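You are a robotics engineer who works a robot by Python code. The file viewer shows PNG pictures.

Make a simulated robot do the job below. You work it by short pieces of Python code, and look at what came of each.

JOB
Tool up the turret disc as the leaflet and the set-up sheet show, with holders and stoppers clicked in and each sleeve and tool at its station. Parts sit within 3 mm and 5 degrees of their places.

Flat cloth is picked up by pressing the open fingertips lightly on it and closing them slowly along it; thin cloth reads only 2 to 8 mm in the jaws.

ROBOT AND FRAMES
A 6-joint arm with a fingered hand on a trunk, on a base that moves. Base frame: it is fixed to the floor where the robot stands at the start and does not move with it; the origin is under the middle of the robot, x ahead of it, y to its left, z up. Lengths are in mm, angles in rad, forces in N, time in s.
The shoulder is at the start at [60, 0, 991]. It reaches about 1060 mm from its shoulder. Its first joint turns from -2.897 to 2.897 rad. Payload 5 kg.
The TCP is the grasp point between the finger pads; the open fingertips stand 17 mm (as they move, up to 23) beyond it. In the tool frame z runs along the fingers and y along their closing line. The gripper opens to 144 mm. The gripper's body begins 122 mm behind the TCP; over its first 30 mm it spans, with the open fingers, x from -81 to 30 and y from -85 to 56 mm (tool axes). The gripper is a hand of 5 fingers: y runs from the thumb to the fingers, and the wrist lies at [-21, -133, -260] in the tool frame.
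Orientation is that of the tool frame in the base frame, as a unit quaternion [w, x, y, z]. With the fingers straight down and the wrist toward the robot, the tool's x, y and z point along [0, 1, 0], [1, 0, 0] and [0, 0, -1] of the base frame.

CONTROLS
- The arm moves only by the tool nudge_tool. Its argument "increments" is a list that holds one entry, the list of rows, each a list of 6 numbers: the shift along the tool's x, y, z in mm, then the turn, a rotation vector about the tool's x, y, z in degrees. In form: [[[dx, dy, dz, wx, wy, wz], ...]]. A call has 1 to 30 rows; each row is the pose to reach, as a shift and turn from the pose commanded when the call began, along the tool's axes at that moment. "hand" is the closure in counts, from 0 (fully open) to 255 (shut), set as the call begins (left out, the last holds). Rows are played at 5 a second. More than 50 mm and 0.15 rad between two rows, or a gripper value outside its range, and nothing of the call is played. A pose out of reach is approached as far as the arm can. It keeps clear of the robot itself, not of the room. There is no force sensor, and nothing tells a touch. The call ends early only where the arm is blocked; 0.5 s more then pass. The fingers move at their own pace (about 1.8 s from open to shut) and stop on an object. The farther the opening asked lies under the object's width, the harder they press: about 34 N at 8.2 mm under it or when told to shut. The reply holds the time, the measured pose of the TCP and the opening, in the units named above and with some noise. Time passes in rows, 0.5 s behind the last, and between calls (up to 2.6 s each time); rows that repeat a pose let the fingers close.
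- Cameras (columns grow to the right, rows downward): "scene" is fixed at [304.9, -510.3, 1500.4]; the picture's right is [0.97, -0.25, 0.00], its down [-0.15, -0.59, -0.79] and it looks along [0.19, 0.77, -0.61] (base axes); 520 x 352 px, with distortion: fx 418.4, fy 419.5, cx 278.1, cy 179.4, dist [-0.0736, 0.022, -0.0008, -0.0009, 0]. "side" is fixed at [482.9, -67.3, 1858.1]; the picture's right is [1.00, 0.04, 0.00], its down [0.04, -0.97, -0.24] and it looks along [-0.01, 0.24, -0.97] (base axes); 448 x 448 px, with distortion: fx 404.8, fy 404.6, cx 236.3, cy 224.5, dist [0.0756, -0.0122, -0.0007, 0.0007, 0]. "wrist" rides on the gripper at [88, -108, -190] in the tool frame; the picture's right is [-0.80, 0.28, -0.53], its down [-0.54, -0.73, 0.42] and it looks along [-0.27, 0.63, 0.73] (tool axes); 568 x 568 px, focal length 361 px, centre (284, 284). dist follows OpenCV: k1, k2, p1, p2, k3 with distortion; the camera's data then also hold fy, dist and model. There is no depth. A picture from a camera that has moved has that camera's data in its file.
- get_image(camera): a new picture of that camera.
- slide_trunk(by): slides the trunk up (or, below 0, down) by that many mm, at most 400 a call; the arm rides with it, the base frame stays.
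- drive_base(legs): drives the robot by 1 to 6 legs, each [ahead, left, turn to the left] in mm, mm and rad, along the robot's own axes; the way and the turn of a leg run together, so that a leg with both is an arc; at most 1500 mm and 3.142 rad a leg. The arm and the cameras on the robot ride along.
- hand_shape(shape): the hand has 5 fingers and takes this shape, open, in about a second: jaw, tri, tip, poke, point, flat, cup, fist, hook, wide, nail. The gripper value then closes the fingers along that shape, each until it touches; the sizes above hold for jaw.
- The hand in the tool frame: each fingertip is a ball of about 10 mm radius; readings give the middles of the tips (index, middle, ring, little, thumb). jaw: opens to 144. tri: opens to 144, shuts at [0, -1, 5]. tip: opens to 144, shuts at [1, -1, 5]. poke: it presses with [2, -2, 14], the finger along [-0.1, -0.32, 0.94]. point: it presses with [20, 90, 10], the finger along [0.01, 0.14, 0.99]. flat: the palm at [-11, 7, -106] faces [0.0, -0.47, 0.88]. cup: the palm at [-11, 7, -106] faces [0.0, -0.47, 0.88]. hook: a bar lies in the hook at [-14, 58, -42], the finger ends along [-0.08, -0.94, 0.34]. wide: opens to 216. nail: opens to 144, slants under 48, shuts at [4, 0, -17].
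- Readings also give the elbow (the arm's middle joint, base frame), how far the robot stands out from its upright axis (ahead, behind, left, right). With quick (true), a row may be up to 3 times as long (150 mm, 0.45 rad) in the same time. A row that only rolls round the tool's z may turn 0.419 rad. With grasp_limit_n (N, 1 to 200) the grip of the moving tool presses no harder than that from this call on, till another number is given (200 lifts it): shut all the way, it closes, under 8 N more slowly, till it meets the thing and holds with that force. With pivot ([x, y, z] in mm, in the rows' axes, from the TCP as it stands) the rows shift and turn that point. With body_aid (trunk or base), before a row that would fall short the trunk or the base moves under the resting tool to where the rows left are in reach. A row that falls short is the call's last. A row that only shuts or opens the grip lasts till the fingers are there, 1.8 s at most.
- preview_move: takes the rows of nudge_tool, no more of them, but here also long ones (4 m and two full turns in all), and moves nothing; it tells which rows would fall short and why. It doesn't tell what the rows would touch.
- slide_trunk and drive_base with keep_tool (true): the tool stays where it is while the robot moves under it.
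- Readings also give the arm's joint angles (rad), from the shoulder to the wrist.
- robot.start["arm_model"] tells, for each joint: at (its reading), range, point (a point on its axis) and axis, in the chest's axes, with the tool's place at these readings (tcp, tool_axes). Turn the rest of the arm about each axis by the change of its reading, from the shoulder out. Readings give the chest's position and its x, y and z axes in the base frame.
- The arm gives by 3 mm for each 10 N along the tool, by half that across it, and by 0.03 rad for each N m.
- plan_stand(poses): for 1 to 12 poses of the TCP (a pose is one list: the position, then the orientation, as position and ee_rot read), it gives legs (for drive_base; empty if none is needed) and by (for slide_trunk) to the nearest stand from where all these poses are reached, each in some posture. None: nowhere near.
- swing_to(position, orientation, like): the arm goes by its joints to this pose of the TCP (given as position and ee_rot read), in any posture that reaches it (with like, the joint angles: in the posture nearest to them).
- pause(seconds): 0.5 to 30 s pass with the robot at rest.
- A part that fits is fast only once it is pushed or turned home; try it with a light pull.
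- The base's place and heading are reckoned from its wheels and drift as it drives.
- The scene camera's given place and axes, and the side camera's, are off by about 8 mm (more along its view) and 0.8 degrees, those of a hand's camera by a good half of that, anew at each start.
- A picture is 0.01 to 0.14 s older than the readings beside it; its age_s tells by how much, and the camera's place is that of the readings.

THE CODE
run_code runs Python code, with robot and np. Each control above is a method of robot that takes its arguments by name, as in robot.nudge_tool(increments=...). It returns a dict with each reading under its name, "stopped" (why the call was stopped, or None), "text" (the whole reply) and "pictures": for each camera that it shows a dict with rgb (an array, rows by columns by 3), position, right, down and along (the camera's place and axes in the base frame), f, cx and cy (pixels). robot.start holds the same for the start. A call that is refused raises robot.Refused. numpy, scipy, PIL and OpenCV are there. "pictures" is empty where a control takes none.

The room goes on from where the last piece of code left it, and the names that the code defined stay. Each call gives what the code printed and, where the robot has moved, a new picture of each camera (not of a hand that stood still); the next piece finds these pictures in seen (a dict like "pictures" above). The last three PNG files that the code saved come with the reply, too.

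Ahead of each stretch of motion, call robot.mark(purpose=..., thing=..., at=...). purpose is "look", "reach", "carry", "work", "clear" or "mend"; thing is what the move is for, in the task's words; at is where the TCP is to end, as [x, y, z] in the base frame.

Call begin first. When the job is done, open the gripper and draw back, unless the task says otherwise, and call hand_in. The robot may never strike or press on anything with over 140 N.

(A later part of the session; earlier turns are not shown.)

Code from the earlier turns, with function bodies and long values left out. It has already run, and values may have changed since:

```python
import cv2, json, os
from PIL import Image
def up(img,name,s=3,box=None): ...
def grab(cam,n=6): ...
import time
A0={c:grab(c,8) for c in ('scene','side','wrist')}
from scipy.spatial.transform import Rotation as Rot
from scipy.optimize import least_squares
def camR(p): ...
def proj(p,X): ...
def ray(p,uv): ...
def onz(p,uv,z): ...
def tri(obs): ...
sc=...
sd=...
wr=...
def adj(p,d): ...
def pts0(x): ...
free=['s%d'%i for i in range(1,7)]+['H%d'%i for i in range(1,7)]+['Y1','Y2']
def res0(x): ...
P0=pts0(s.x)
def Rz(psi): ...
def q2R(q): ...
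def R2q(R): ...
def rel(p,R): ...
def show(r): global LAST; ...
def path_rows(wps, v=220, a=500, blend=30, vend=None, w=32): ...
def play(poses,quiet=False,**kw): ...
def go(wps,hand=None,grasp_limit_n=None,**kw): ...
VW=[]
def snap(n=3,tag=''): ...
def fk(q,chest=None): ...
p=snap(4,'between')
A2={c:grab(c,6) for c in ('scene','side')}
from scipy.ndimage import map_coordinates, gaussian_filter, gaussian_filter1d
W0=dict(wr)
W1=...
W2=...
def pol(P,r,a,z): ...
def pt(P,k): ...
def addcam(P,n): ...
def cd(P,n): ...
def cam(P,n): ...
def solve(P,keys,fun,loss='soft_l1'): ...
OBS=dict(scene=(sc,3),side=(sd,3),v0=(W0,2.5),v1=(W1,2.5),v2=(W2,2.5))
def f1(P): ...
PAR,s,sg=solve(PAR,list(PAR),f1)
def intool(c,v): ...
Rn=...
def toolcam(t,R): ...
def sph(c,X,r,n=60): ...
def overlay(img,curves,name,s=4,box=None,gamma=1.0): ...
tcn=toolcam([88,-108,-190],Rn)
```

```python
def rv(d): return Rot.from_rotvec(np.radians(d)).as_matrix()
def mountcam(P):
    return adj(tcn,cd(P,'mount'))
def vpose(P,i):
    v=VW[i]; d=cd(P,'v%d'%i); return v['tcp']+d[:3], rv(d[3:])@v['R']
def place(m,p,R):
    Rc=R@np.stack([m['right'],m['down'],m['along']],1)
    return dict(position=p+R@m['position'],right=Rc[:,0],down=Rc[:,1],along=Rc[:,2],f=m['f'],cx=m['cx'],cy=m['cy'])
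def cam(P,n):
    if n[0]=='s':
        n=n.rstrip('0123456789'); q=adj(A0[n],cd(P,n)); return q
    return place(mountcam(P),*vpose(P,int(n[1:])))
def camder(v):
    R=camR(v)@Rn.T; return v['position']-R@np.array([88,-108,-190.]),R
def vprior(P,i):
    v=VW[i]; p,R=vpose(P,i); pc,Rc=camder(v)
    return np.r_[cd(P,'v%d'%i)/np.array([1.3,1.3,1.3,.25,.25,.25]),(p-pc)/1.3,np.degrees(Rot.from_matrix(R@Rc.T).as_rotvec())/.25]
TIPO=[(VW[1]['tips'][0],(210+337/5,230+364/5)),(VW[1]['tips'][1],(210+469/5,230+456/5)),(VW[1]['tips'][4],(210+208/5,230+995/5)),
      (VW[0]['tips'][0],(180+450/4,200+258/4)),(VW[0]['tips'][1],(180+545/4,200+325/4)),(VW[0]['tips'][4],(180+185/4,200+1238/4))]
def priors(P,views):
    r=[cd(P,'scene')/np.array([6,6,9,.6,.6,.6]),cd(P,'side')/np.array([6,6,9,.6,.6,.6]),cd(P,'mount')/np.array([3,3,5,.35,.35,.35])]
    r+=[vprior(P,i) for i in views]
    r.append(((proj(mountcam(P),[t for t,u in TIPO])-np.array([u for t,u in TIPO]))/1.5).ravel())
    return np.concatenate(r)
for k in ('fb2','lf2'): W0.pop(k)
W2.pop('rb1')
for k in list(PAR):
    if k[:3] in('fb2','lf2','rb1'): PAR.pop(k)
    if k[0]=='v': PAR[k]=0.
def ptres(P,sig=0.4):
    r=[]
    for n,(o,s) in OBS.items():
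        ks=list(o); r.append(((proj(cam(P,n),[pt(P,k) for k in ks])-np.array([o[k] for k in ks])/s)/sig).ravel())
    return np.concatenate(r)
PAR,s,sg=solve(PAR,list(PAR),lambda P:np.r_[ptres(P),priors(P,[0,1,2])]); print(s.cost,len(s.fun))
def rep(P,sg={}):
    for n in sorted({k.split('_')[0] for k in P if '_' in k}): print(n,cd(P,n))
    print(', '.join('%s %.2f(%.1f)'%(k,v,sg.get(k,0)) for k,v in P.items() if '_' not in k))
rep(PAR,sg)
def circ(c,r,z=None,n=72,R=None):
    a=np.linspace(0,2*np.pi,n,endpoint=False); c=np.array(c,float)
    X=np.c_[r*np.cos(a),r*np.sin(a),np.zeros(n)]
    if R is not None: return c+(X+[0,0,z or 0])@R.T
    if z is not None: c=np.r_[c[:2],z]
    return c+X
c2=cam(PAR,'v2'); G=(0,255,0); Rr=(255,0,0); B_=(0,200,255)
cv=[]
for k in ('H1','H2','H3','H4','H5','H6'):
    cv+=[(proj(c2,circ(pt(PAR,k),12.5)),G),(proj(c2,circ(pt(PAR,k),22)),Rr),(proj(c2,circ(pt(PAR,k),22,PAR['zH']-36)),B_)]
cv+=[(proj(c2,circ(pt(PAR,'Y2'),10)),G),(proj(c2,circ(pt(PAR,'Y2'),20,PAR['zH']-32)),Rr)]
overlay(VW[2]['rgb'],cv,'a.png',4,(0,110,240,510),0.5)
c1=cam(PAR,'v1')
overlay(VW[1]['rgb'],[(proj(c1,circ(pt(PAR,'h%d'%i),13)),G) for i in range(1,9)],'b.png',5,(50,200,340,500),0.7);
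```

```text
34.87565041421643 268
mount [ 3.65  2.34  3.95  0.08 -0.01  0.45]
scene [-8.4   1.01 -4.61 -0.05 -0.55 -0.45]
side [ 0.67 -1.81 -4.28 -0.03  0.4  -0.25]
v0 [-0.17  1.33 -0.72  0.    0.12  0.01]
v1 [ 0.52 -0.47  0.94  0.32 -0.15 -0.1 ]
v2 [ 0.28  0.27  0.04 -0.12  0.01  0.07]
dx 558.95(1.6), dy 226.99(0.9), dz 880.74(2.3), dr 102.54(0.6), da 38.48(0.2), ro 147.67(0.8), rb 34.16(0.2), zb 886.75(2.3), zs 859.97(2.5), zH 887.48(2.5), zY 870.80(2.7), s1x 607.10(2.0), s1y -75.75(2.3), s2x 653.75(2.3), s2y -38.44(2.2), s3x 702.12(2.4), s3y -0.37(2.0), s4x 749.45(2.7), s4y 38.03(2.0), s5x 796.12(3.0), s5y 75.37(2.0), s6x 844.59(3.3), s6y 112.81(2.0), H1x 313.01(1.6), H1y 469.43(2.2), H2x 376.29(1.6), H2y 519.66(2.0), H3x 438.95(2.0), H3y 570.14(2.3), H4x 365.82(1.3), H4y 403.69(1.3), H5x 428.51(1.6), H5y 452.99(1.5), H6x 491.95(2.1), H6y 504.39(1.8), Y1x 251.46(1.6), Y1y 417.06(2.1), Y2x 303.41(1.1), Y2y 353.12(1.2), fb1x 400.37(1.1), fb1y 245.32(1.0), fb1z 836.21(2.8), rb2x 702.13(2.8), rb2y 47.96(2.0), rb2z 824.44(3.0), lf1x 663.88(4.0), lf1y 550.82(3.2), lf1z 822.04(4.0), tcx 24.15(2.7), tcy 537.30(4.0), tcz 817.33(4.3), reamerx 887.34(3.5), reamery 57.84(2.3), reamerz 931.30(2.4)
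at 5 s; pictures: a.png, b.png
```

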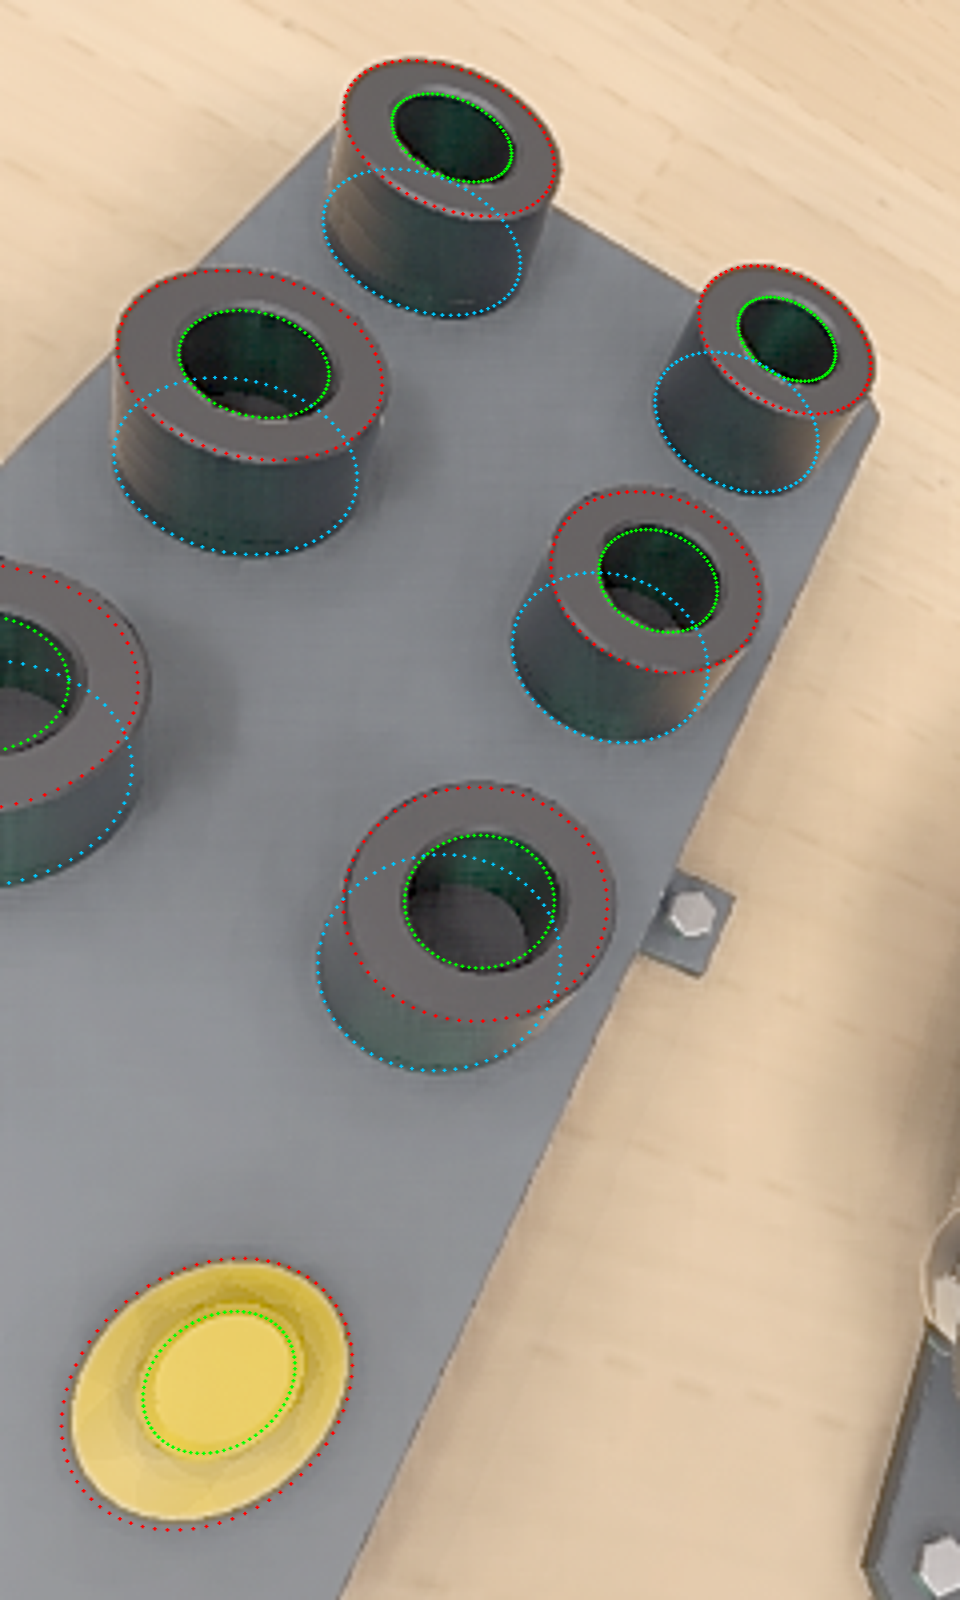

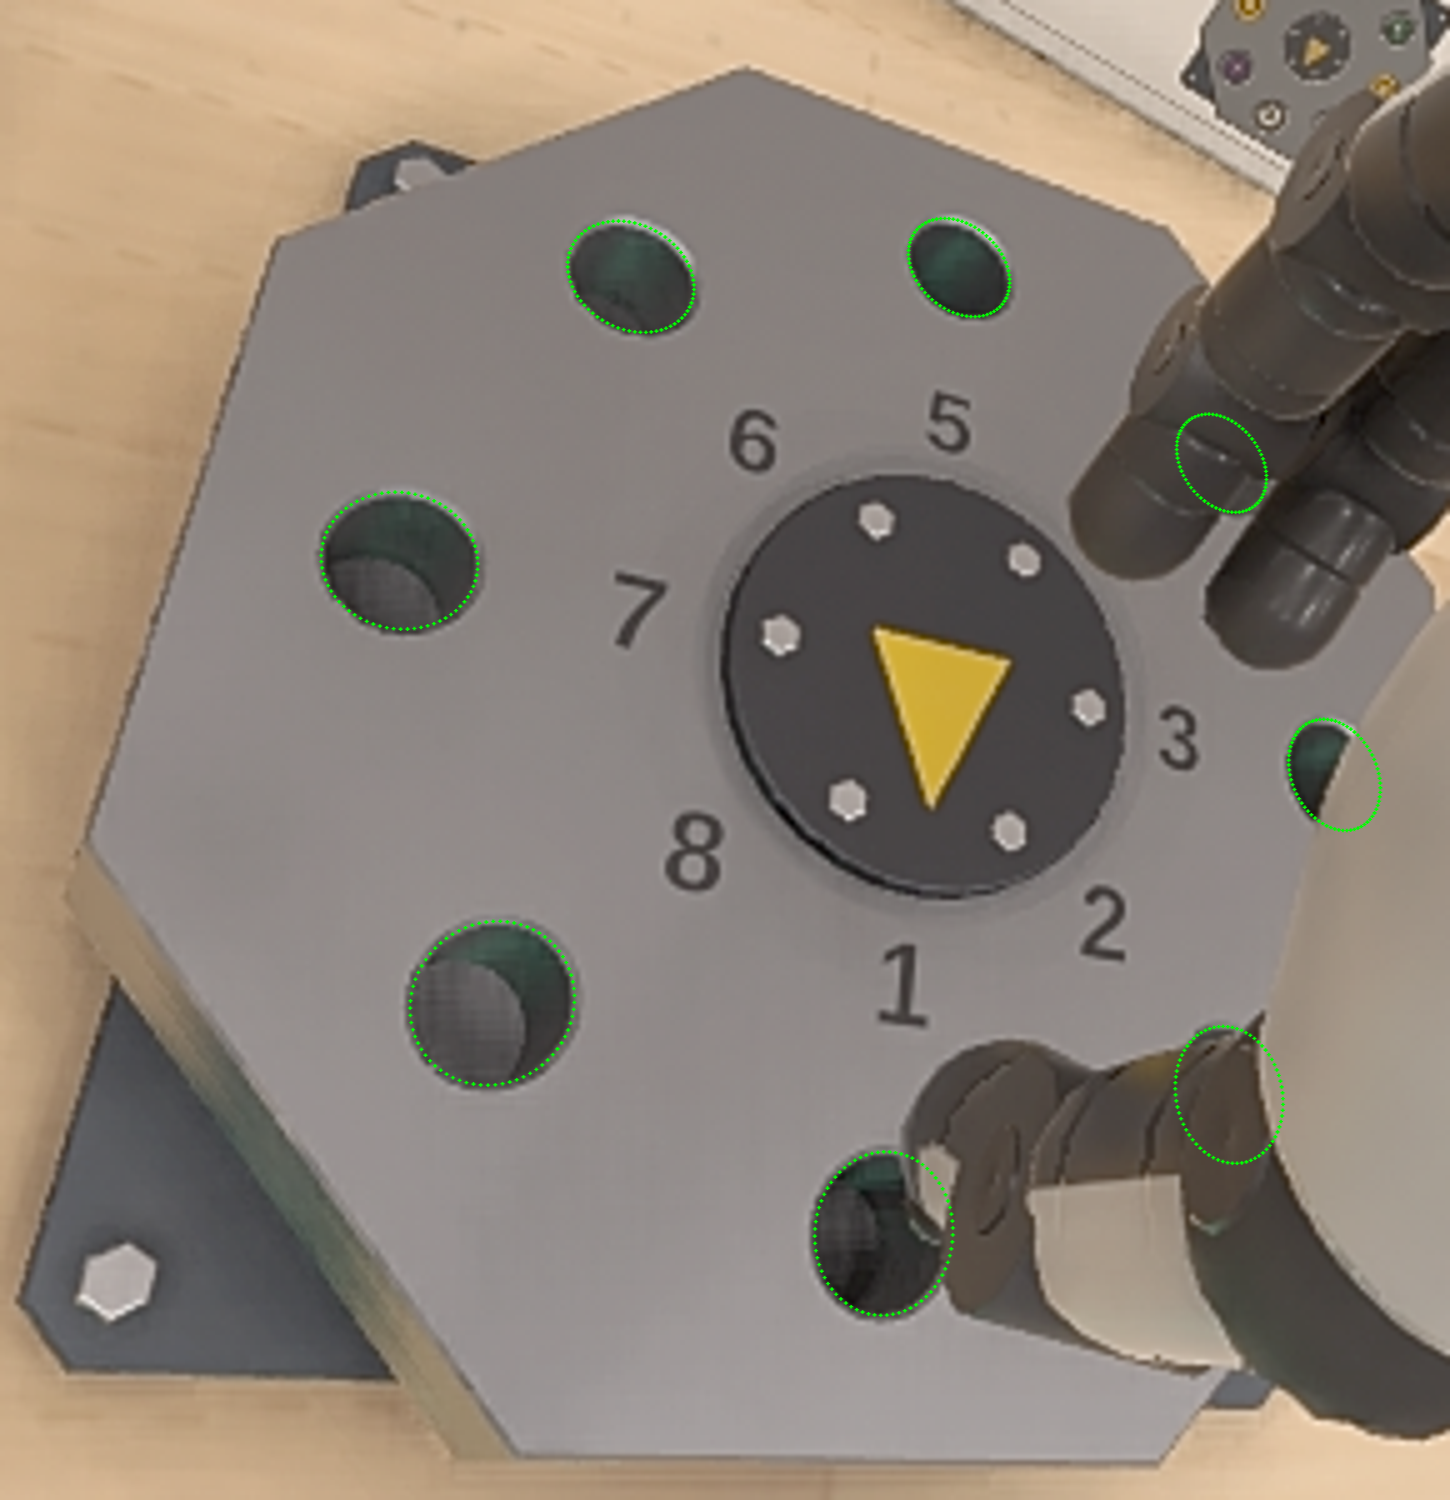

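```python
from scipy.spatial import ConvexHull
IMG={'scene':A2['scene']['rgb'],'scene0':A0['scene']['rgb'],'side':A2['side']['rgb'],'side0':A0['side']['rgb']}
def img_of(n): return IMG[n] if n in IMG else VW[int(n[1:])]['rgb']
_pre={}
def pre(n):
    if n not in _pre: _pre[n]=np.sqrt(img_of(n).astype(float)+4)*16
    return _pre[n]
def edge(I,uv,nr,rng,pol,w=None):
    s=np.arange(-rng-1.5,rng+1.51,.25); tg=np.c_[-nr[:,1],nr[:,0]]; pr=0
    for o in (-.6,0,.6):
        c=uv[:,None,:]+s[None,:,None]*nr[:,None,:]+o*tg[:,None,:]
        pr=pr+np.stack([map_coordinates(I[...,k],[c[...,1]-.5,c[...,0]-.5],order=1,mode='nearest') for k in range(3)],-1)/3
    g=gaussian_filter1d(pr,2.0,axis=1,order=1,mode='nearest')*4
    if w is not None: g=g@np.array(w); g=np.abs(g) if pol==0 else pol*g
    else: g=np.linalg.norm(g,axis=2)/1.73 if pol==0 else pol*g.mean(2)
    sc_=g*np.exp(-.5*(s/(rng*1.2))**2); sc_[:,np.abs(s)>rng]=-1e9
    j=sc_.argmax(1); i=np.arange(len(uv)); a,b,c=g[i,j-1],g[i,j],g[i,j+1]
    ok=(b>=a)&(b>=c); d=np.where(ok,.5*(a-c)/np.minimum(a-2*b+c,-1e-9),0)
    return s[j]+d*.25,np.where(ok,b,0)
def val(P,x): return P[x] if isinstance(x,str) else (x(P) if callable(x) else x)
def opose(P,k):
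    if k=='D': return np.array([P['dx'],P['dy'],P['dz']]),np.eye(3)
    if k+'tx' in P: return pt(P,k),rv([P[k+'tx'],P[k+'ty'],0])
    return pt(P,k),np.eye(3)
def gpts(P,g):
    if g['kind']=='oct':
        A=np.array([pt(P,'o%d'%i) for i in range(1,9)]); i=g['a'].astype(int); return A[i]*(1-g['t'][:,None])+A[(i+1)%8]*g['t'][:,None]
    c,R=opose(P,g['obj']); rg=np.array([[val(P,r),val(P,z)] for r,z in g['rings']])
    rz=rg[g['i0']]*(1-g['t'][:,None])+rg[g['i1']]*g['t'][:,None]
    return c+np.c_[rz[:,0]*np.cos(g['a']),rz[:,0]*np.sin(g['a']),rz[:,1]]@R.T
def sub(g,m):
    g=dict(g)
    for k in ('a','t','i0','i1','nr','uv','str'):
        if k in g: g[k]=g[k][m]
    return g
def outline(P,view,obj,rings,step=2.0,c=None):
    c=c or cam(P,view); n=180; a=np.tile(np.linspace(0,2*np.pi,n,endpoint=False),len(rings)); i0=np.repeat(np.arange(len(rings)),n)
    g=dict(kind='rev',view=view,obj=obj,rings=rings,a=a,i0=i0,i1=i0,t=np.zeros(len(a)))
    X=gpts(P,g)
    if ((X-c['position'])@c['along']).min()<30: return None
    uv=proj(c,X); h=ConvexHull(uv).vertices; A=[];I0=[];I1=[];T=[];N=[]; acc=0
    for m in range(len(h)):
        p,q=h[m],h[(m+1)%len(h)]; d=uv[q]-uv[p]; L=np.linalg.norm(d)
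        while acc<L:
            t=acc/L; da=(a[q]-a[p]+np.pi)%(2*np.pi)-np.pi
            A.append(a[p]+t*da);I0.append(i0[p]);I1.append(i0[q]);T.append(t);N.append([d[1]/L,-d[0]/L]); acc+=step
        acc-=L
    g.update(a=np.array(A),i0=np.array(I0),i1=np.array(I1),t=np.array(T),nr=np.array(N)); return g
def octs(P,view,step=6):
    c=cam(P,view); A=np.array([pt(P,'o%d'%i) for i in range(1,9)]); U=proj(c,A); a=[];t=[];N=[]; ce=pt(P,'o1')*.5+pt(P,'o5')*.5
    for i in range(8):
        m=(A[i]+A[(i+1)%8])/2
        if (m-ce)[:2]@(c['position']-m)[:2]>-1500: continue
        d=U[(i+1)%8]-U[i]; L=np.linalg.norm(d); nn=np.array([d[1],-d[0]])/L
        if nn@(proj(c,m)[0]-proj(c,ce)[0])<0: nn=-nn
        for tt in np.linspace(.08,.92,max(2,min(30,int(L/step)))): a.append(i);t.append(tt);N.append(nn)
    return dict(kind='oct',view=view,obj='oct',a=np.array(a),t=np.array(t),nr=np.array(N).reshape(-1,2))
PALM=np.array([(1420,545),(1020,420),(950,455),(930,490),(800,545),(755,620),(860,760),(790,850),(750,1000),(715,1080),(730,1170),(810,1230),(880,1215),(1205,1000),(1420,1300)])/2.5
def handmask(i):
    v=VW[i]
    if 'mask' in v: return v['mask']
    m=np.zeros((568,568),np.uint8); cv2.fillPoly(m,[np.round(PALM).astype(np.int32)],1); mc=mountcam(PAR)
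    T=proj(mc,v['tips']); I=lambda x:tuple(int(round(u)) for u in x)
    for k,pts,rad in ((0,[T[0]+[12,-24],(322,240),(380,215)],(16,22,24)),(1,[T[1]+[14,-20],(350,275),(390,250)],(16,22,24)),(4,[T[4]+[2,8],(300,440)],(25,32))):
        prev=T[k]; cv2.circle(m,I(prev),rad[0],1,-1)
        for q,rr in zip(pts,rad): cv2.line(m,I(prev),I(q),1,2*rr); prev=q
    v['mask']=m; return m
def measure(P,g,rng=2.5,pol=0,thr=4,sig=0.35,mask=None,w=None,c=None):
    if g is None or len(g['a'])==0: return None
    n=g['view']; I=pre(n); uv=proj(c or cam(P,n),gpts(P,g)); H,W=I.shape[:2]
    ok=(uv[:,0]>3)&(uv[:,1]>3)&(uv[:,0]<W-3)&(uv[:,1]<H-3)
    ij=np.clip(uv.astype(int),0,[W-1,H-1])
    if n[0]=='v': ok&=handmask(int(n[1:]))[ij[:,1],ij[:,0]]==0
    if mask is not None: ok&=mask[ij[:,1],ij[:,0]]==0
    if ok.sum()<4: return None
    g=sub(g,ok); uv=uv[ok]; d,st=edge(I,uv,g['nr'],rng,pol,w)
    g['uv']=uv+d[:,None]*g['nr']; g['str']=st; g['sig']=sig; g=sub(g,st>thr)
    return g if len(g['a'])>=4 else None
def gres(P,Gs,raw=False):
    cs={}; r=[]
    for g in Gs:
        if g['view'] not in cs: cs[g['view']]=cam(P,g['view'])
        e=((proj(cs[g['view']],gpts(P,g))-g['uv'])*g['nr']).sum(1); r.append(e if raw else e/g['sig'])
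    return r if raw else np.concatenate(r)
def drawG(P,Gs,view,name,s=2.5,box=None,gamma=.6):
    c=cam(P,view); cv=[]
    for g in Gs:
        if g['view']==view: cv+=[(g['uv'],(255,0,0)),(proj(c,gpts(P,g)),(0,255,0))]
    return overlay(img_of(view),cv,name,s,box,gamma)
PAR.update(hr=12.7,hc=-1.0,Hb=12.7,Hc=-1.,Hr=22.5,Hh=-36.,Ht=-.7,Sr=18.,St=-8.,Yr=19.5,Yz=-14.,Yk=10.)
HOLE=[('hr','hc')]; BORE=[('Hb','Hc')]; HOUT=[('Hr','Ht'),('Hr','Hh')]; SOUT=[('Sr',-.5),('Sr','St')]; YOUT=[('Yr','Yz'),('Yr',lambda P:P['Yz']-4)]
def groups0(P,rng):
    Gs=[]
    for n,hs in (('scene',range(1,9)),('side',range(1,9)),('v0',range(1,6)),('v1',(1,3,5,6,7,8)),('v2',(1,2,3,8))):
        for i in hs: Gs.append(measure(P,outline(P,n,'h%d'%i,HOLE,1.5 if n[0]=='s' else 2),min(rng,1.5) if n[0]=='s' else rng,1,sig=.5))
        Gs.append(measure(P,octs(P,n),rng,1,thr=8,sig=.5))
    for n in ('scene0','side0','v2'):
        for i in range(1,7):
            Gs.append(measure(P,outline(P,n,'H%d'%i,BORE,1.5 if n[0]=='s' else 2),min(rng,1.5) if n[0]=='s' else rng,1,thr=3,sig=.5))
            Gs.append(measure(P,outline(P,n,'H%d'%i,HOUT),min(rng,1.5) if n[0]=='s' else rng,1,thr=3,sig=.7))
        for k in ('Y1','Y2'): Gs.append(measure(P,outline(P,n,k,YOUT),rng,-1,w=(.7,.3,-1),sig=.7))
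    return [g for g in Gs if g]
def bres(P):
    r=[]
    for n,(o,s) in OBS.items():
        ks=[k for k in o if k[0] not in 'hHo']; r.append(((proj(cam(P,n),[pt(P,k) for k in ks])-np.array([o[k] for k in ks])/s)/.3).ravel())
    r.append([(P['hc']+1)/.2,(P['Hc']+1)/.2,(P['Ht']+.7)/.2]); return np.concatenate(r)
t=time.time()
for rng in (3,1.5):
    GS=groups0(PAR,rng); PAR,s,sg=solve(PAR,[k for k in PAR if k not in('Sr','St','Yk')],lambda P:np.r_[gres(P,GS),bres(P),priors(P,[0,1,2])]); print(s.cost,len(s.fun),time.time()-t)
rep(PAR,sg)
print([(g['view'],g['obj'],round(float(e.mean()),2),round(float(e.std()),2)) for g,e in zip(GS,gres(PAR,GS,True))])
drawG(PAR,GS,'v2','a.png'); drawG(PAR,GS,'v1','b.png');
```

```text
397.54264077123815 2328 5.12098240852356
258.4682801224188 2339 7.661033630371094
mount [ 3.31  1.73  3.95 -0.05  0.06  0.35]
scene [-10.29   0.77  -0.69  -0.03  -0.47  -0.51]
side [-1.61 -6.67 -0.62 -0.28  0.46 -0.22]
v0 [-0.07  1.28 -0.75 -0.05  0.1  -0.05]
v1 [ 1.11 -0.75  1.34  0.38  0.03  0.05]
v2 [-0.25  0.49 -0.12 -0.1  -0.13 -0.03]
dx 558.25(1.5), dy 226.27(0.9), dz 881.16(2.2), dr 102.16(0.5), da 38.47(0.2), ro 148.07(0.8), rb 33.98(0.2), zb 888.08(2.2), zs 862.43(2.3), zH 889.85(2.2), zY 869.84(2.6), s1x 606.06(1.8), s1y -74.31(2.1), s2x 651.70(2.0), s2y -37.74(2.1), s3x 699.87(2.1), s3y -0.08(1.9), s4x 746.97(2.3), s4y 38.11(1.8), s5x 793.30(2.5), s5y 75.12(1.9), s6x 841.41(2.8), s6y 112.17(1.9), H1x 313.79(1.3), H1y 468.55(1.5), H2x 376.15(1.5), H2y 518.30(1.7), H3x 438.61(1.8), H3y 568.00(1.9), H4x 365.80(1.2), H4y 403.23(1.2), H5x 428.32(1.4), H5y 452.87(1.3), H6x 490.89(1.7), H6y 502.64(1.5), Y1x 251.24(1.4), Y1y 417.83(1.7), Y2x 303.43(1.1), Y2y 353.44(1.2), fb1x 400.52(1.0), fb1y 244.61(0.9), fb1z 834.55(2.5), rb2x 700.73(2.4), rb2y 47.41(1.8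), rb2z 826.17(2.7), lf1x 659.35(3.2), lf1y 546.94(2.6), lf1z 825.66(3.1), tcx 26.25(2.4), tcy 535.00(3.1), tcz 818.57(3.2), reamerx 883.87(3.0), reamery 57.85(2.1), reamerz 933.40(2.2), hr 12.84(0.1), hc -0.71(0.3), Hb 12.77(0.1), Hc -1.04(0.2), Hr 22.61(0.1), Hh -36.97(0.3), Ht -0.66(0.2), Sr 18.00(0.0), St -8.00(0.0), Yr 19.34(0.1), Yz -13.04(1.3), Yk 10.00(0.0)
[('scene', 'h1', 0.21, 0.17), ('scene', 'h2', 0.24, 0.13), ('scene', 'h3', 0.21, 0.16), ('scene', 'h4', 0.29, 0.14), ('scene', 'h5', 0.21, 0.11), ('scene', 'h6', 0.21, 0.17), ('scene', 'h7', 0.28, 0.12), ('scene', 'h8', 0.25, 0.16), ('scene', 'oct', 0.09, 0.14), ('side', 'h1', -0.16, 0.15), ('side', 'h2', -0.16, 0.16), ('side', 'h3', -0.06, 0.11), ('side', 'h4', -0.01, 0.13), ('side', 'h5', 0.03, 0.13), ('side', 'h6', 0.06, 0.09), ('side', 'h7', 0.1, 0.11), ('side', 'h8', 0.03, 0.2), ('side', 'oct', -0.11, 0.15), ('v0', 'h1', -0.43, 0.33), ('v0', 'h2', -0.15, 0.35), ('v0', 'h3', -0.05, 0.28), ('v0', 'h4', 0.05, 0.15), ('v0', 'h5', 0.11, 0.19), ('v0', 'oct', -0.02, 0.2), ('v1', 'h1', -0.12, 0.3), ('v1', 'h3', 0.15, 0.2), ('v1', 'h5', 0.16, 0.2), ('v1', 'h6', 0.04, 0.24), ('v1', 'h7', -0.14, 0.38), ('v1', 'h8', -0.3, 0.32), ('v1', 'oct', -0.01, 0.12), ('v2', 'h1', 0.15, 0.19), ('v2', 'h2', 0.25, 0.18), ('v2', 'h3', 0.26, 0.23), ('v2', 'oct', 0.08, 0.1), ('scene0', 'H1', 0.17, 0.13), ('scene0', 'H1', 0.11, 0.19), ('scene0', 'H2', 0.3, 0.18), ('scene0', 'H2', 0.2, 0.14), ('scene0', 'H3', 0.27, 0.1), ('scene0', 'H3', 0.15, 0.19), ('scene0', 'H4', 0.22, 0.1), ('scene0', 'H4', 0.08, 0.25), ('scene0', 'H5', 0.26, 0.15), ('scene0', 'H5', 0.07, 0.27), ('scene0', 'H6', 0.35, 0.09), ('scene0', 'H6', 0.16, 0.21), ('scene0', 'Y1', -0.02, 0.14), ('scene0', 'Y2', -0.15, 0.2), ('side0', 'H1', 0.16, 0.21), ('side0', 'H1', 0.07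, 0.18), ('side0', 'H2', 0.23, 0.12), ('side0', 'H2', 0.1, 0.15), ('side0', 'H3', 0.23, 0.08), ('side0', 'H3', 0.17, 0.14), ('side0', 'H4', 0.09, 0.13), ('side0', 'H4', 0.02, 0.38), ('side0', 'H5', 0.18, 0.1), ('side0', 'H5', -0.04, 0.16), ('side0', 'H6', 0.19, 0.15), ('side0', 'H6', 0.06, 0.2), ('side0', 'Y1', 0.08, 0.22), ('side0', 'Y2', -0.08, 0.17), ('v2', 'H1', -0.17, 0.58), ('v2', 'H1', -0.03, 0.32), ('v2', 'H2', -0.07, 0.3), ('v2', 'H2', 0.07, 0.29), ('v2', 'H3', 0.09, 0.17), ('v2', 'H3', 0.1, 0.19), ('v2', 'H4', -0.29, 0.45), ('v2', 'H4', -0.2, 0.3), ('v2', 'H5', -0.09, 0.33), ('v2', 'H5', 0.01, 0.25), ('v2', 'H6', 0.12, 0.15), ('v2', 'H6', 0.09, 0.24), ('v2', 'Y2', -0.01, 0.14)]
at 5 s; pictures: a.png, b.png
```

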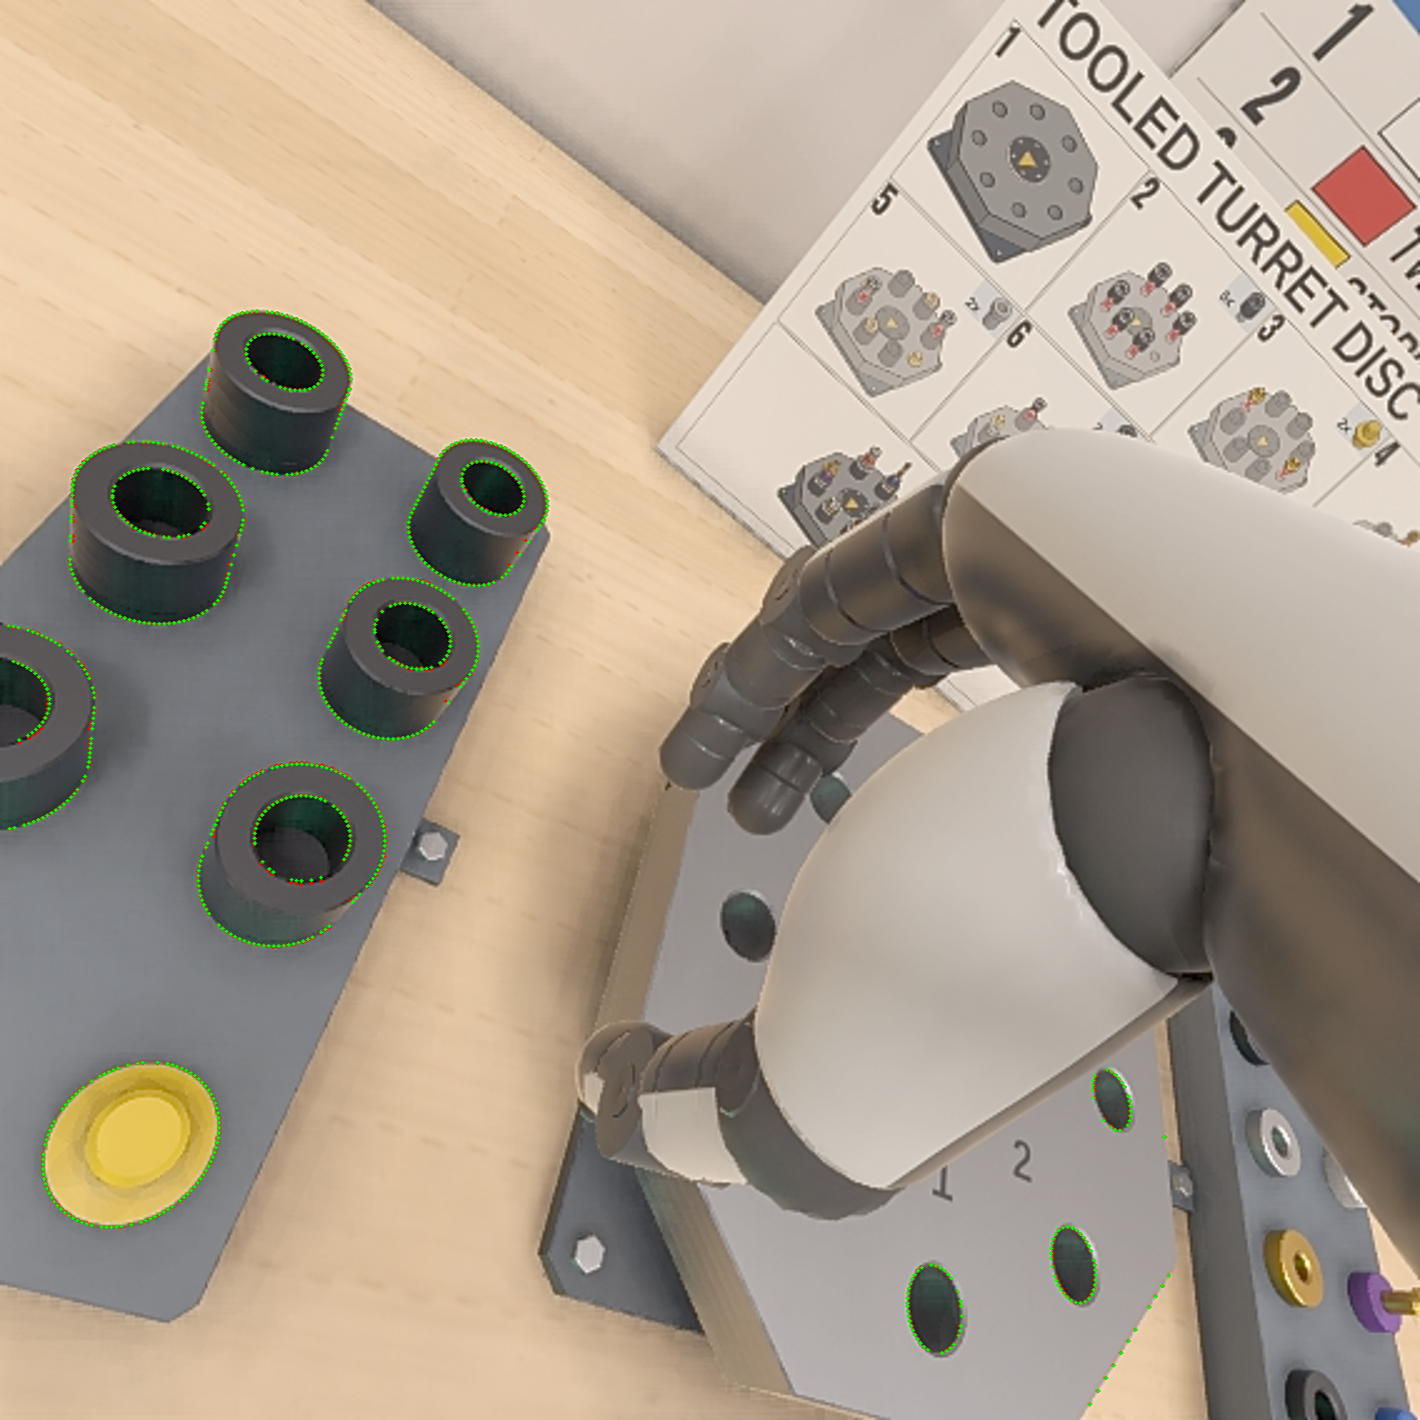

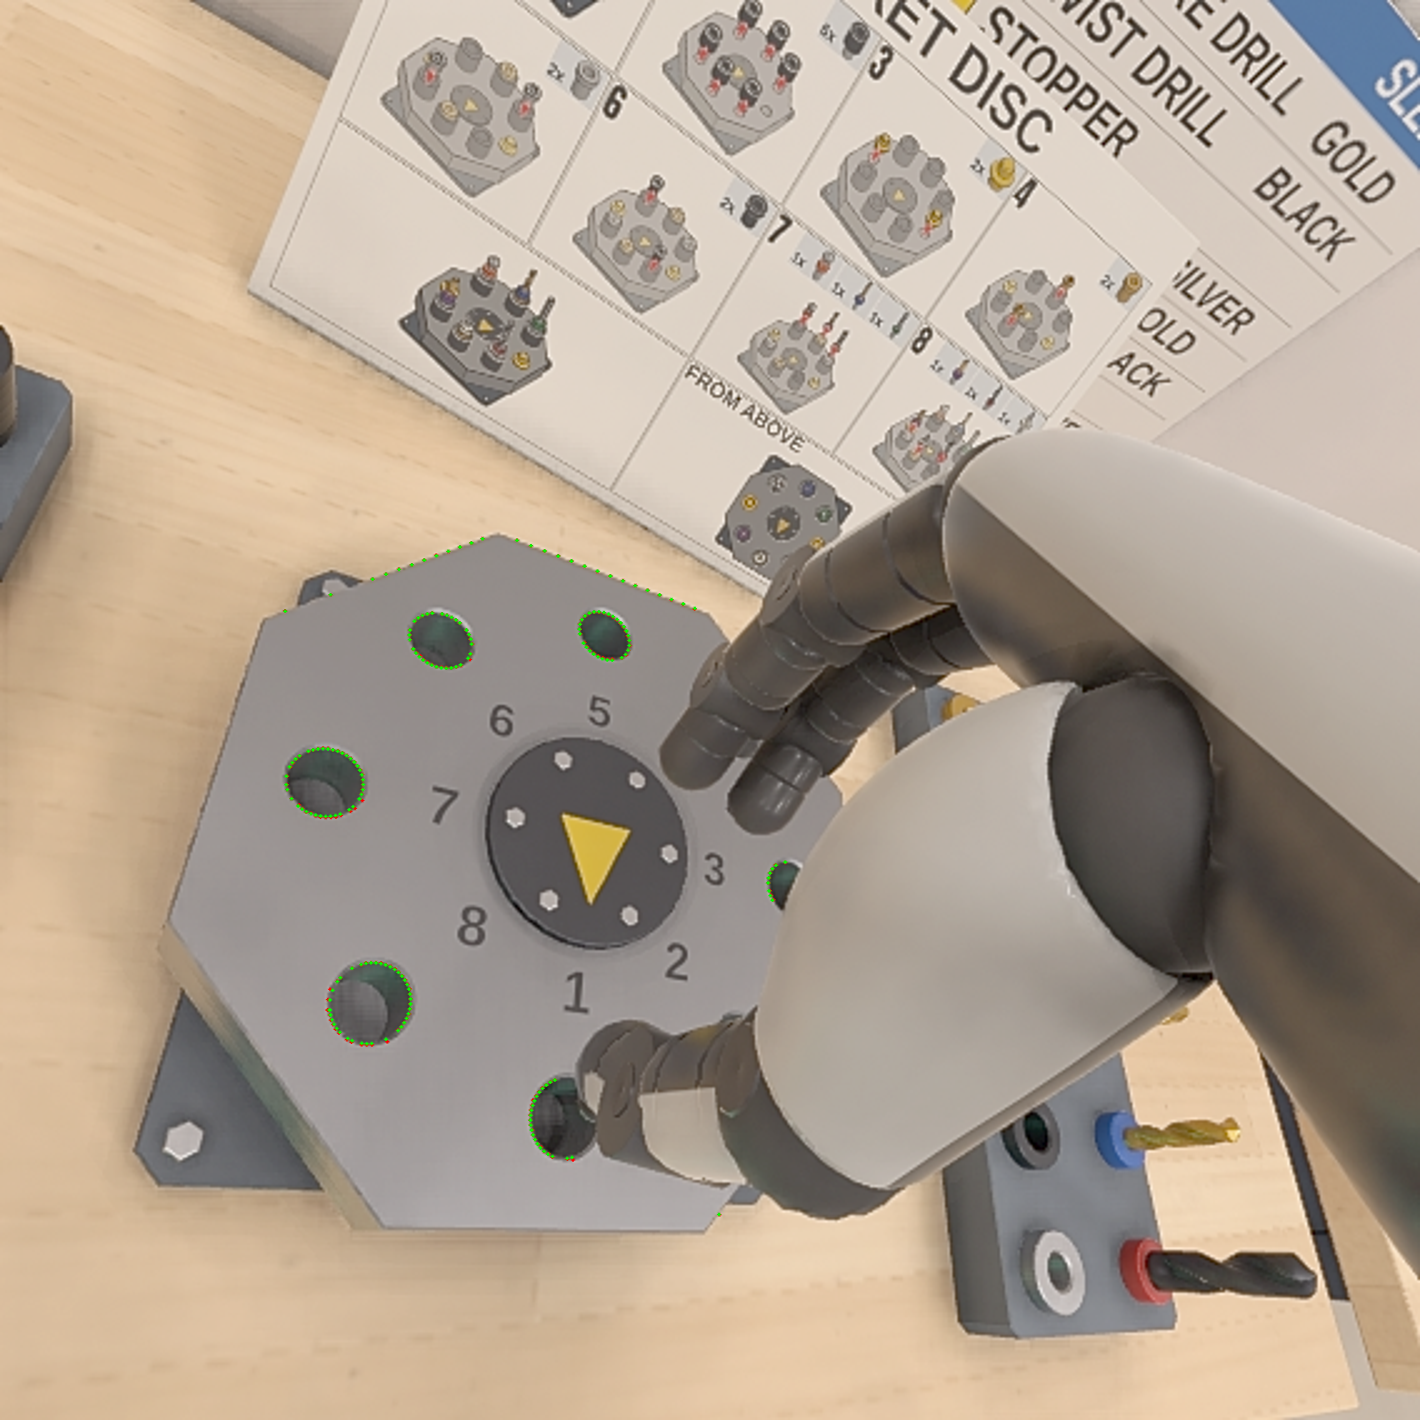

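```python
PSI=38.5; RH=Rz(PSI)
def tcp_for(xy,z,R,off=(0,0)): 
    o=R@np.array([off[0],off[1],0.]); return np.array([xy[0]-o[0],xy[1]-o[1],z])
tg=tcp_for(pt(PAR,'H4'),876,RH,(-.2,1.4)); print(tg)
robot.mark(purpose='reach',thing='first holder',at=[float(x) for x in tg])
r=go([(tg+[6,-10,75],RH),(tg+[0,0,42],RH)],hand=154)
def newview(tag,n=3):
    p=snap(n,tag); i=len(VW)-1; addcam(PAR,'v%d'%i); return i
def fitview(i,gf,extra=[],rngs=(5,2.5,1.5),pri=None,verbose=True):
    global PAR
    n='v%d'%i; keys=['%s_%d'%(n,j) for j in range(6)]+list(extra)
    for rng in rngs:
        Gs=[g for g in gf(PAR,n,rng) if g]
        PAR,s,sg=solve(PAR,keys,lambda P:np.r_[gres(P,Gs),vprior(P,i),pri(P) if pri else []])
    VW[i]['G']=Gs; p,R=vpose(PAR,i); v=VW[i]; pc,Rc=camder(v)
    if verbose: print(n,'pts',sum(len(g['a']) for g in Gs),'rms %.2f'%np.sqrt(np.mean(np.concatenate(gres(PAR,Gs,True))**2)),'true',p,'-cmd',p-v['cmd']['p'],np.degrees(Rot.from_matrix(R@v['cmd']['R'].T).as_rotvec()),'-read',cd(PAR,n),'-camder',p-pc,np.degrees(Rot.from_matrix(R@Rc.T).as_rotvec()),'sig',np.array([sg[k] for k in keys]))
    return Gs
INRACK=['H%d'%i for i in range(1,7)]; YRACK=['Y1','Y2']
def g_rack(P,n,rng,skip=()):
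    Gs=[]
    for k in INRACK:
        if k in skip: continue
        Gs+=[measure(P,outline(P,n,k,BORE),rng,1,thr=3,sig=.5),measure(P,outline(P,n,k,HOUT),rng,1,thr=3,sig=.7)]
    for k in YRACK:
        if k not in skip: Gs.append(measure(P,outline(P,n,k,YOUT),rng,-1,w=(.7,.3,-1),sig=.7))
    return Gs
i=newview('hover H4'); Gs=fitview(i,g_rack); drawG(PAR,Gs,'v%d'%i,'a.png')
p,R=vpose(PAR,i); print('holder in tool',R.T@(pt(PAR,'H4')-p))
```

```text
[364.58 402.51 876.  ]
t 6.6 pos [364.6, 402.5, 917.3] err [ 0.02 -0.01 -0.7 ] rot err [ 0.1  -0.05 -0.09] w 56.2 stopped None chest [-0.5, 0.6, 991.6]
  tips [[11.8, 38.5, 6.3], [-13.0, 38.3, 5.0], [-36.2, -10.4, -78.8], [-52.0, -12.4, -88.4], [0.4, -39.0, 4.3]] q [-0.956, -0.129, 0.0, 2.218, -0.525, 0.529, 0.45]
view 3 cam in tool [  87.01 -107.43 -189.92] [-0.7962, 0.2862, -0.533, -0.5431, -0.7264, 0.4212, -0.2666, 0.6249, 0.7338]
v3 pts 722 rms 0.30 true [364.59 403.26 915.97] -cmd [ 0.01  0.75 -2.03] [ 0.09  0.12 -0.01] -read [-0.01  0.76 -1.33 -0.01  0.17  0.08] -camder [-0.55  1.53 -0.87] [ 0.16  0.01 -0.  ] sig [0.06 0.05 0.1  0.05 0.05 0.02]
holder in tool [-0.85  0.94 26.12]
at 7 s; pictures: scene, wrist, side, a.png
```

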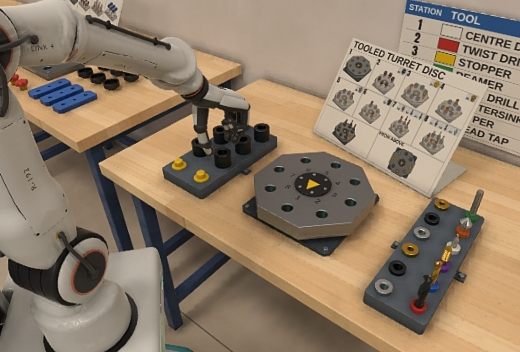

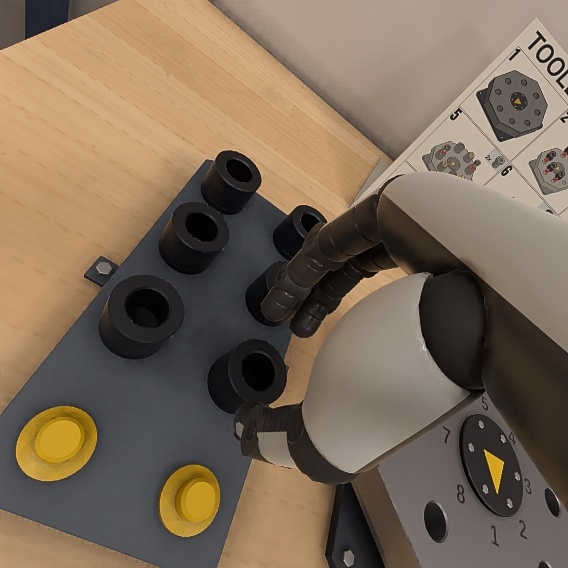

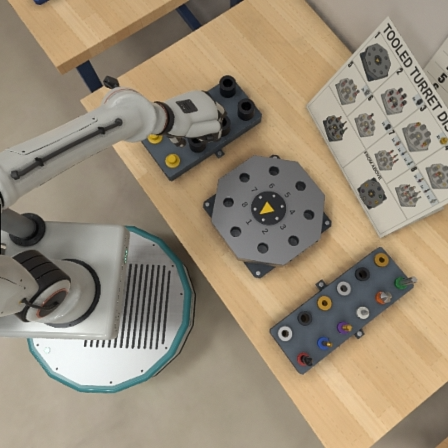

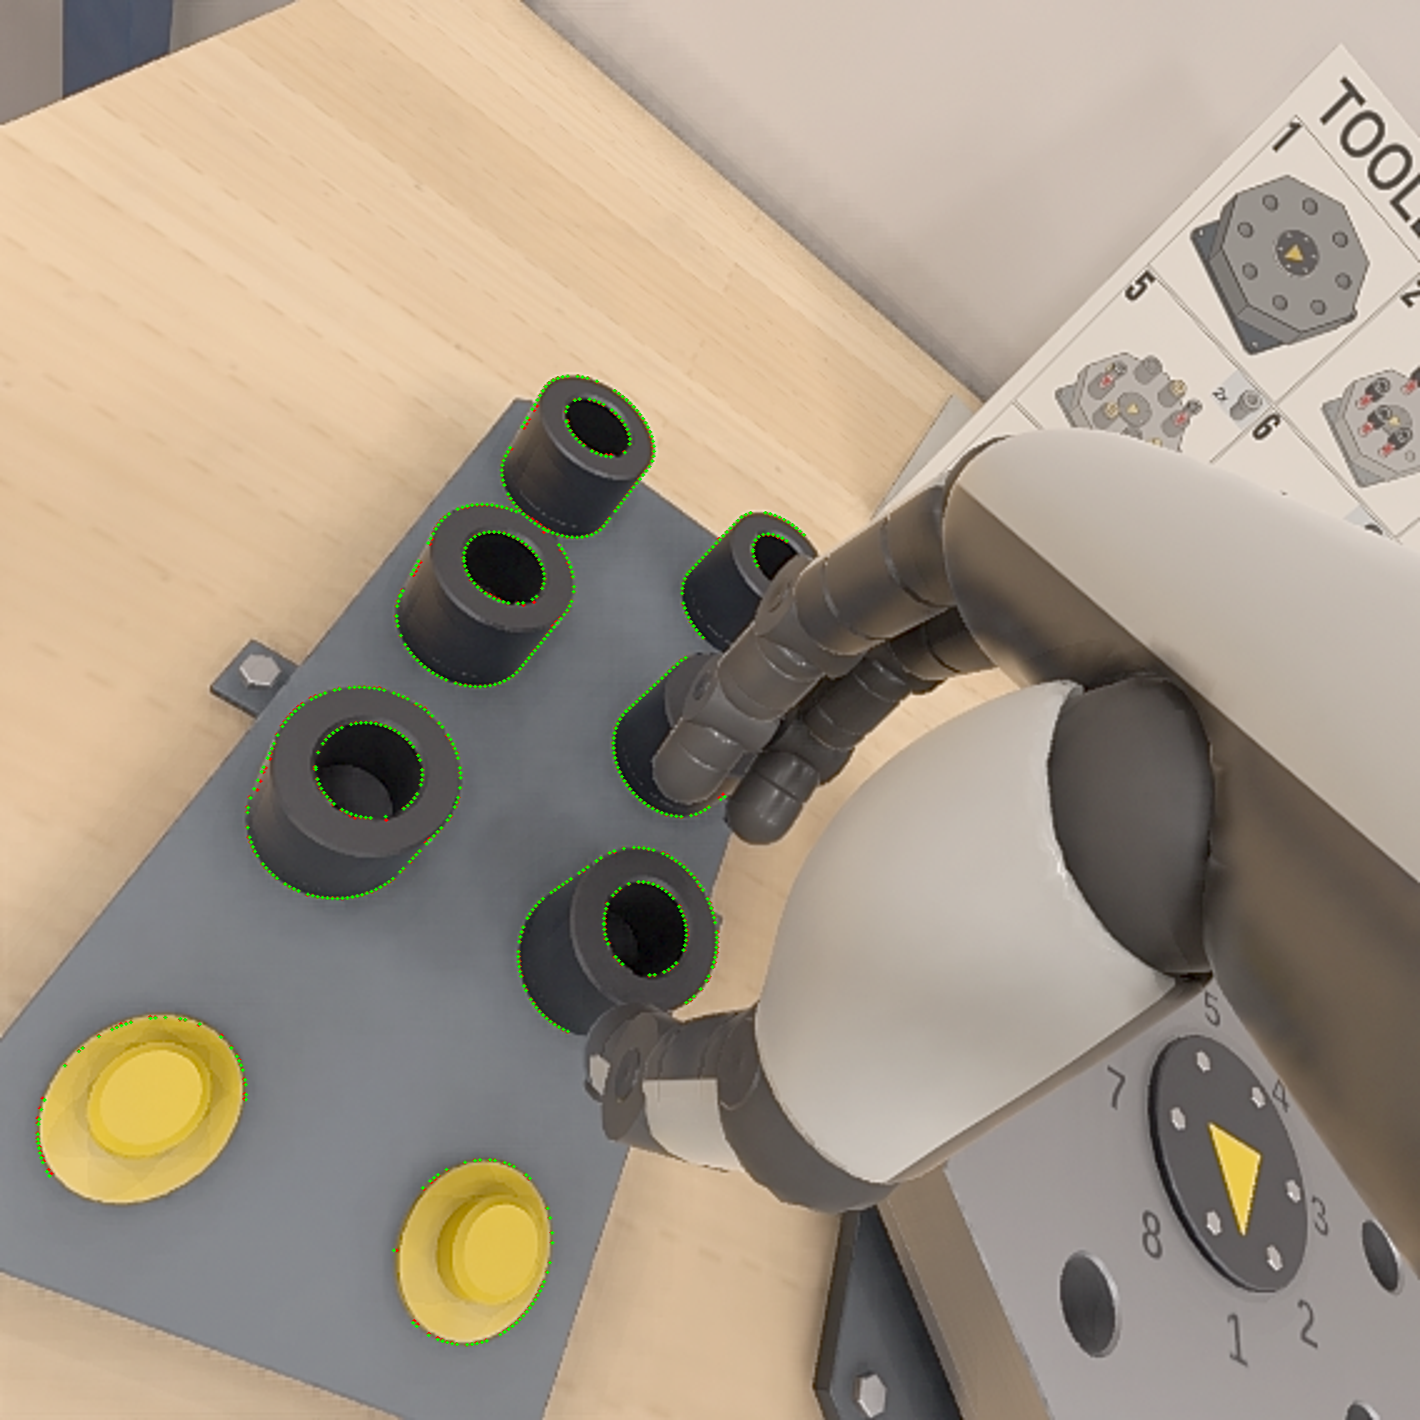

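```python
tg=tg+[0,-.5,1]
r=go([(tg,RH)],v=110)
r=play([(tg,RH)],hand=200)
i=newview('grasp H4')
Gs=fitview(i,lambda P,n,rng:g_rack(P,n,rng,skip=('H4','Y1','Y2'))); drawG(PAR,Gs,'v%d'%i,'a.png')
p,R=vpose(PAR,i); print('holder in tool',R.T@(pt(PAR,'H4')-p))
c=cam(PAR,'v%d'%i)
overlay(VW[i]['rgb'],[(proj(c,gpts(PAR,outline(PAR,'v%d'%i,'H4',rg))),G) for rg in (BORE,HOUT)],'b.png',6,(190,260,370,480),.5);
```

```text
t 7.7 pos [365.8, 403.7, 888.1] err [ 1.22  1.69 11.1 ] rot err [ 1.56 -1.77 -0.09] w 56.2 stopped None chest [-0.3, 0.5, 990.7]
  tips [[11.8, 38.5, 6.3], [-11.6, 36.0, 4.1], [-36.2, -10.4, -78.8], [-52.0, -12.4, -88.4], [0.0, -39.7, 3.5]] q [-0.96, -0.096, 0.0, 2.281, -0.67, 0.393, 0.67]
t 8.5 pos [369.2, 405.3, 889.2] err [ 4.62  3.29 12.2 ] rot err [ 1.57 -2.03  0.16] w 41.6 stopped None chest [0.2, 0.8, 990.4]
  tips [[12.9, 27.2, 6.0], [-11.2, 31.9, 6.0], [-36.2, -10.4, -78.8], [-52.0, -12.4, -88.4], [0.9, -36.6, 4.7]] q [-0.96, -0.096, 0.0, 2.279, -0.679, 0.391, 0.677]
view 4 cam in tool [  87.93 -108.45 -188.8 ] [-0.7975, 0.2812, -0.5338, -0.5403, -0.7266, 0.4244, -0.2685, 0.6269, 0.7314]
v4 pts 517 rms 0.31 true [369.51 405.71 887.94] -cmd [ 4.92  3.7  10.94] [ 1.69 -2.18  0.18] -read [ 0.31  0.41 -1.26  0.13 -0.15  0.01] -camder [ 0.55  1.01 -0.05] [ 0.13 -0.14  0.13] sig [0.09 0.07 0.2  0.07 0.05 0.03]
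holder in tool [ 0.38 -4.34 -2.12]
at 8 s; pictures: scene, wrist, side, a.png, b.png
```

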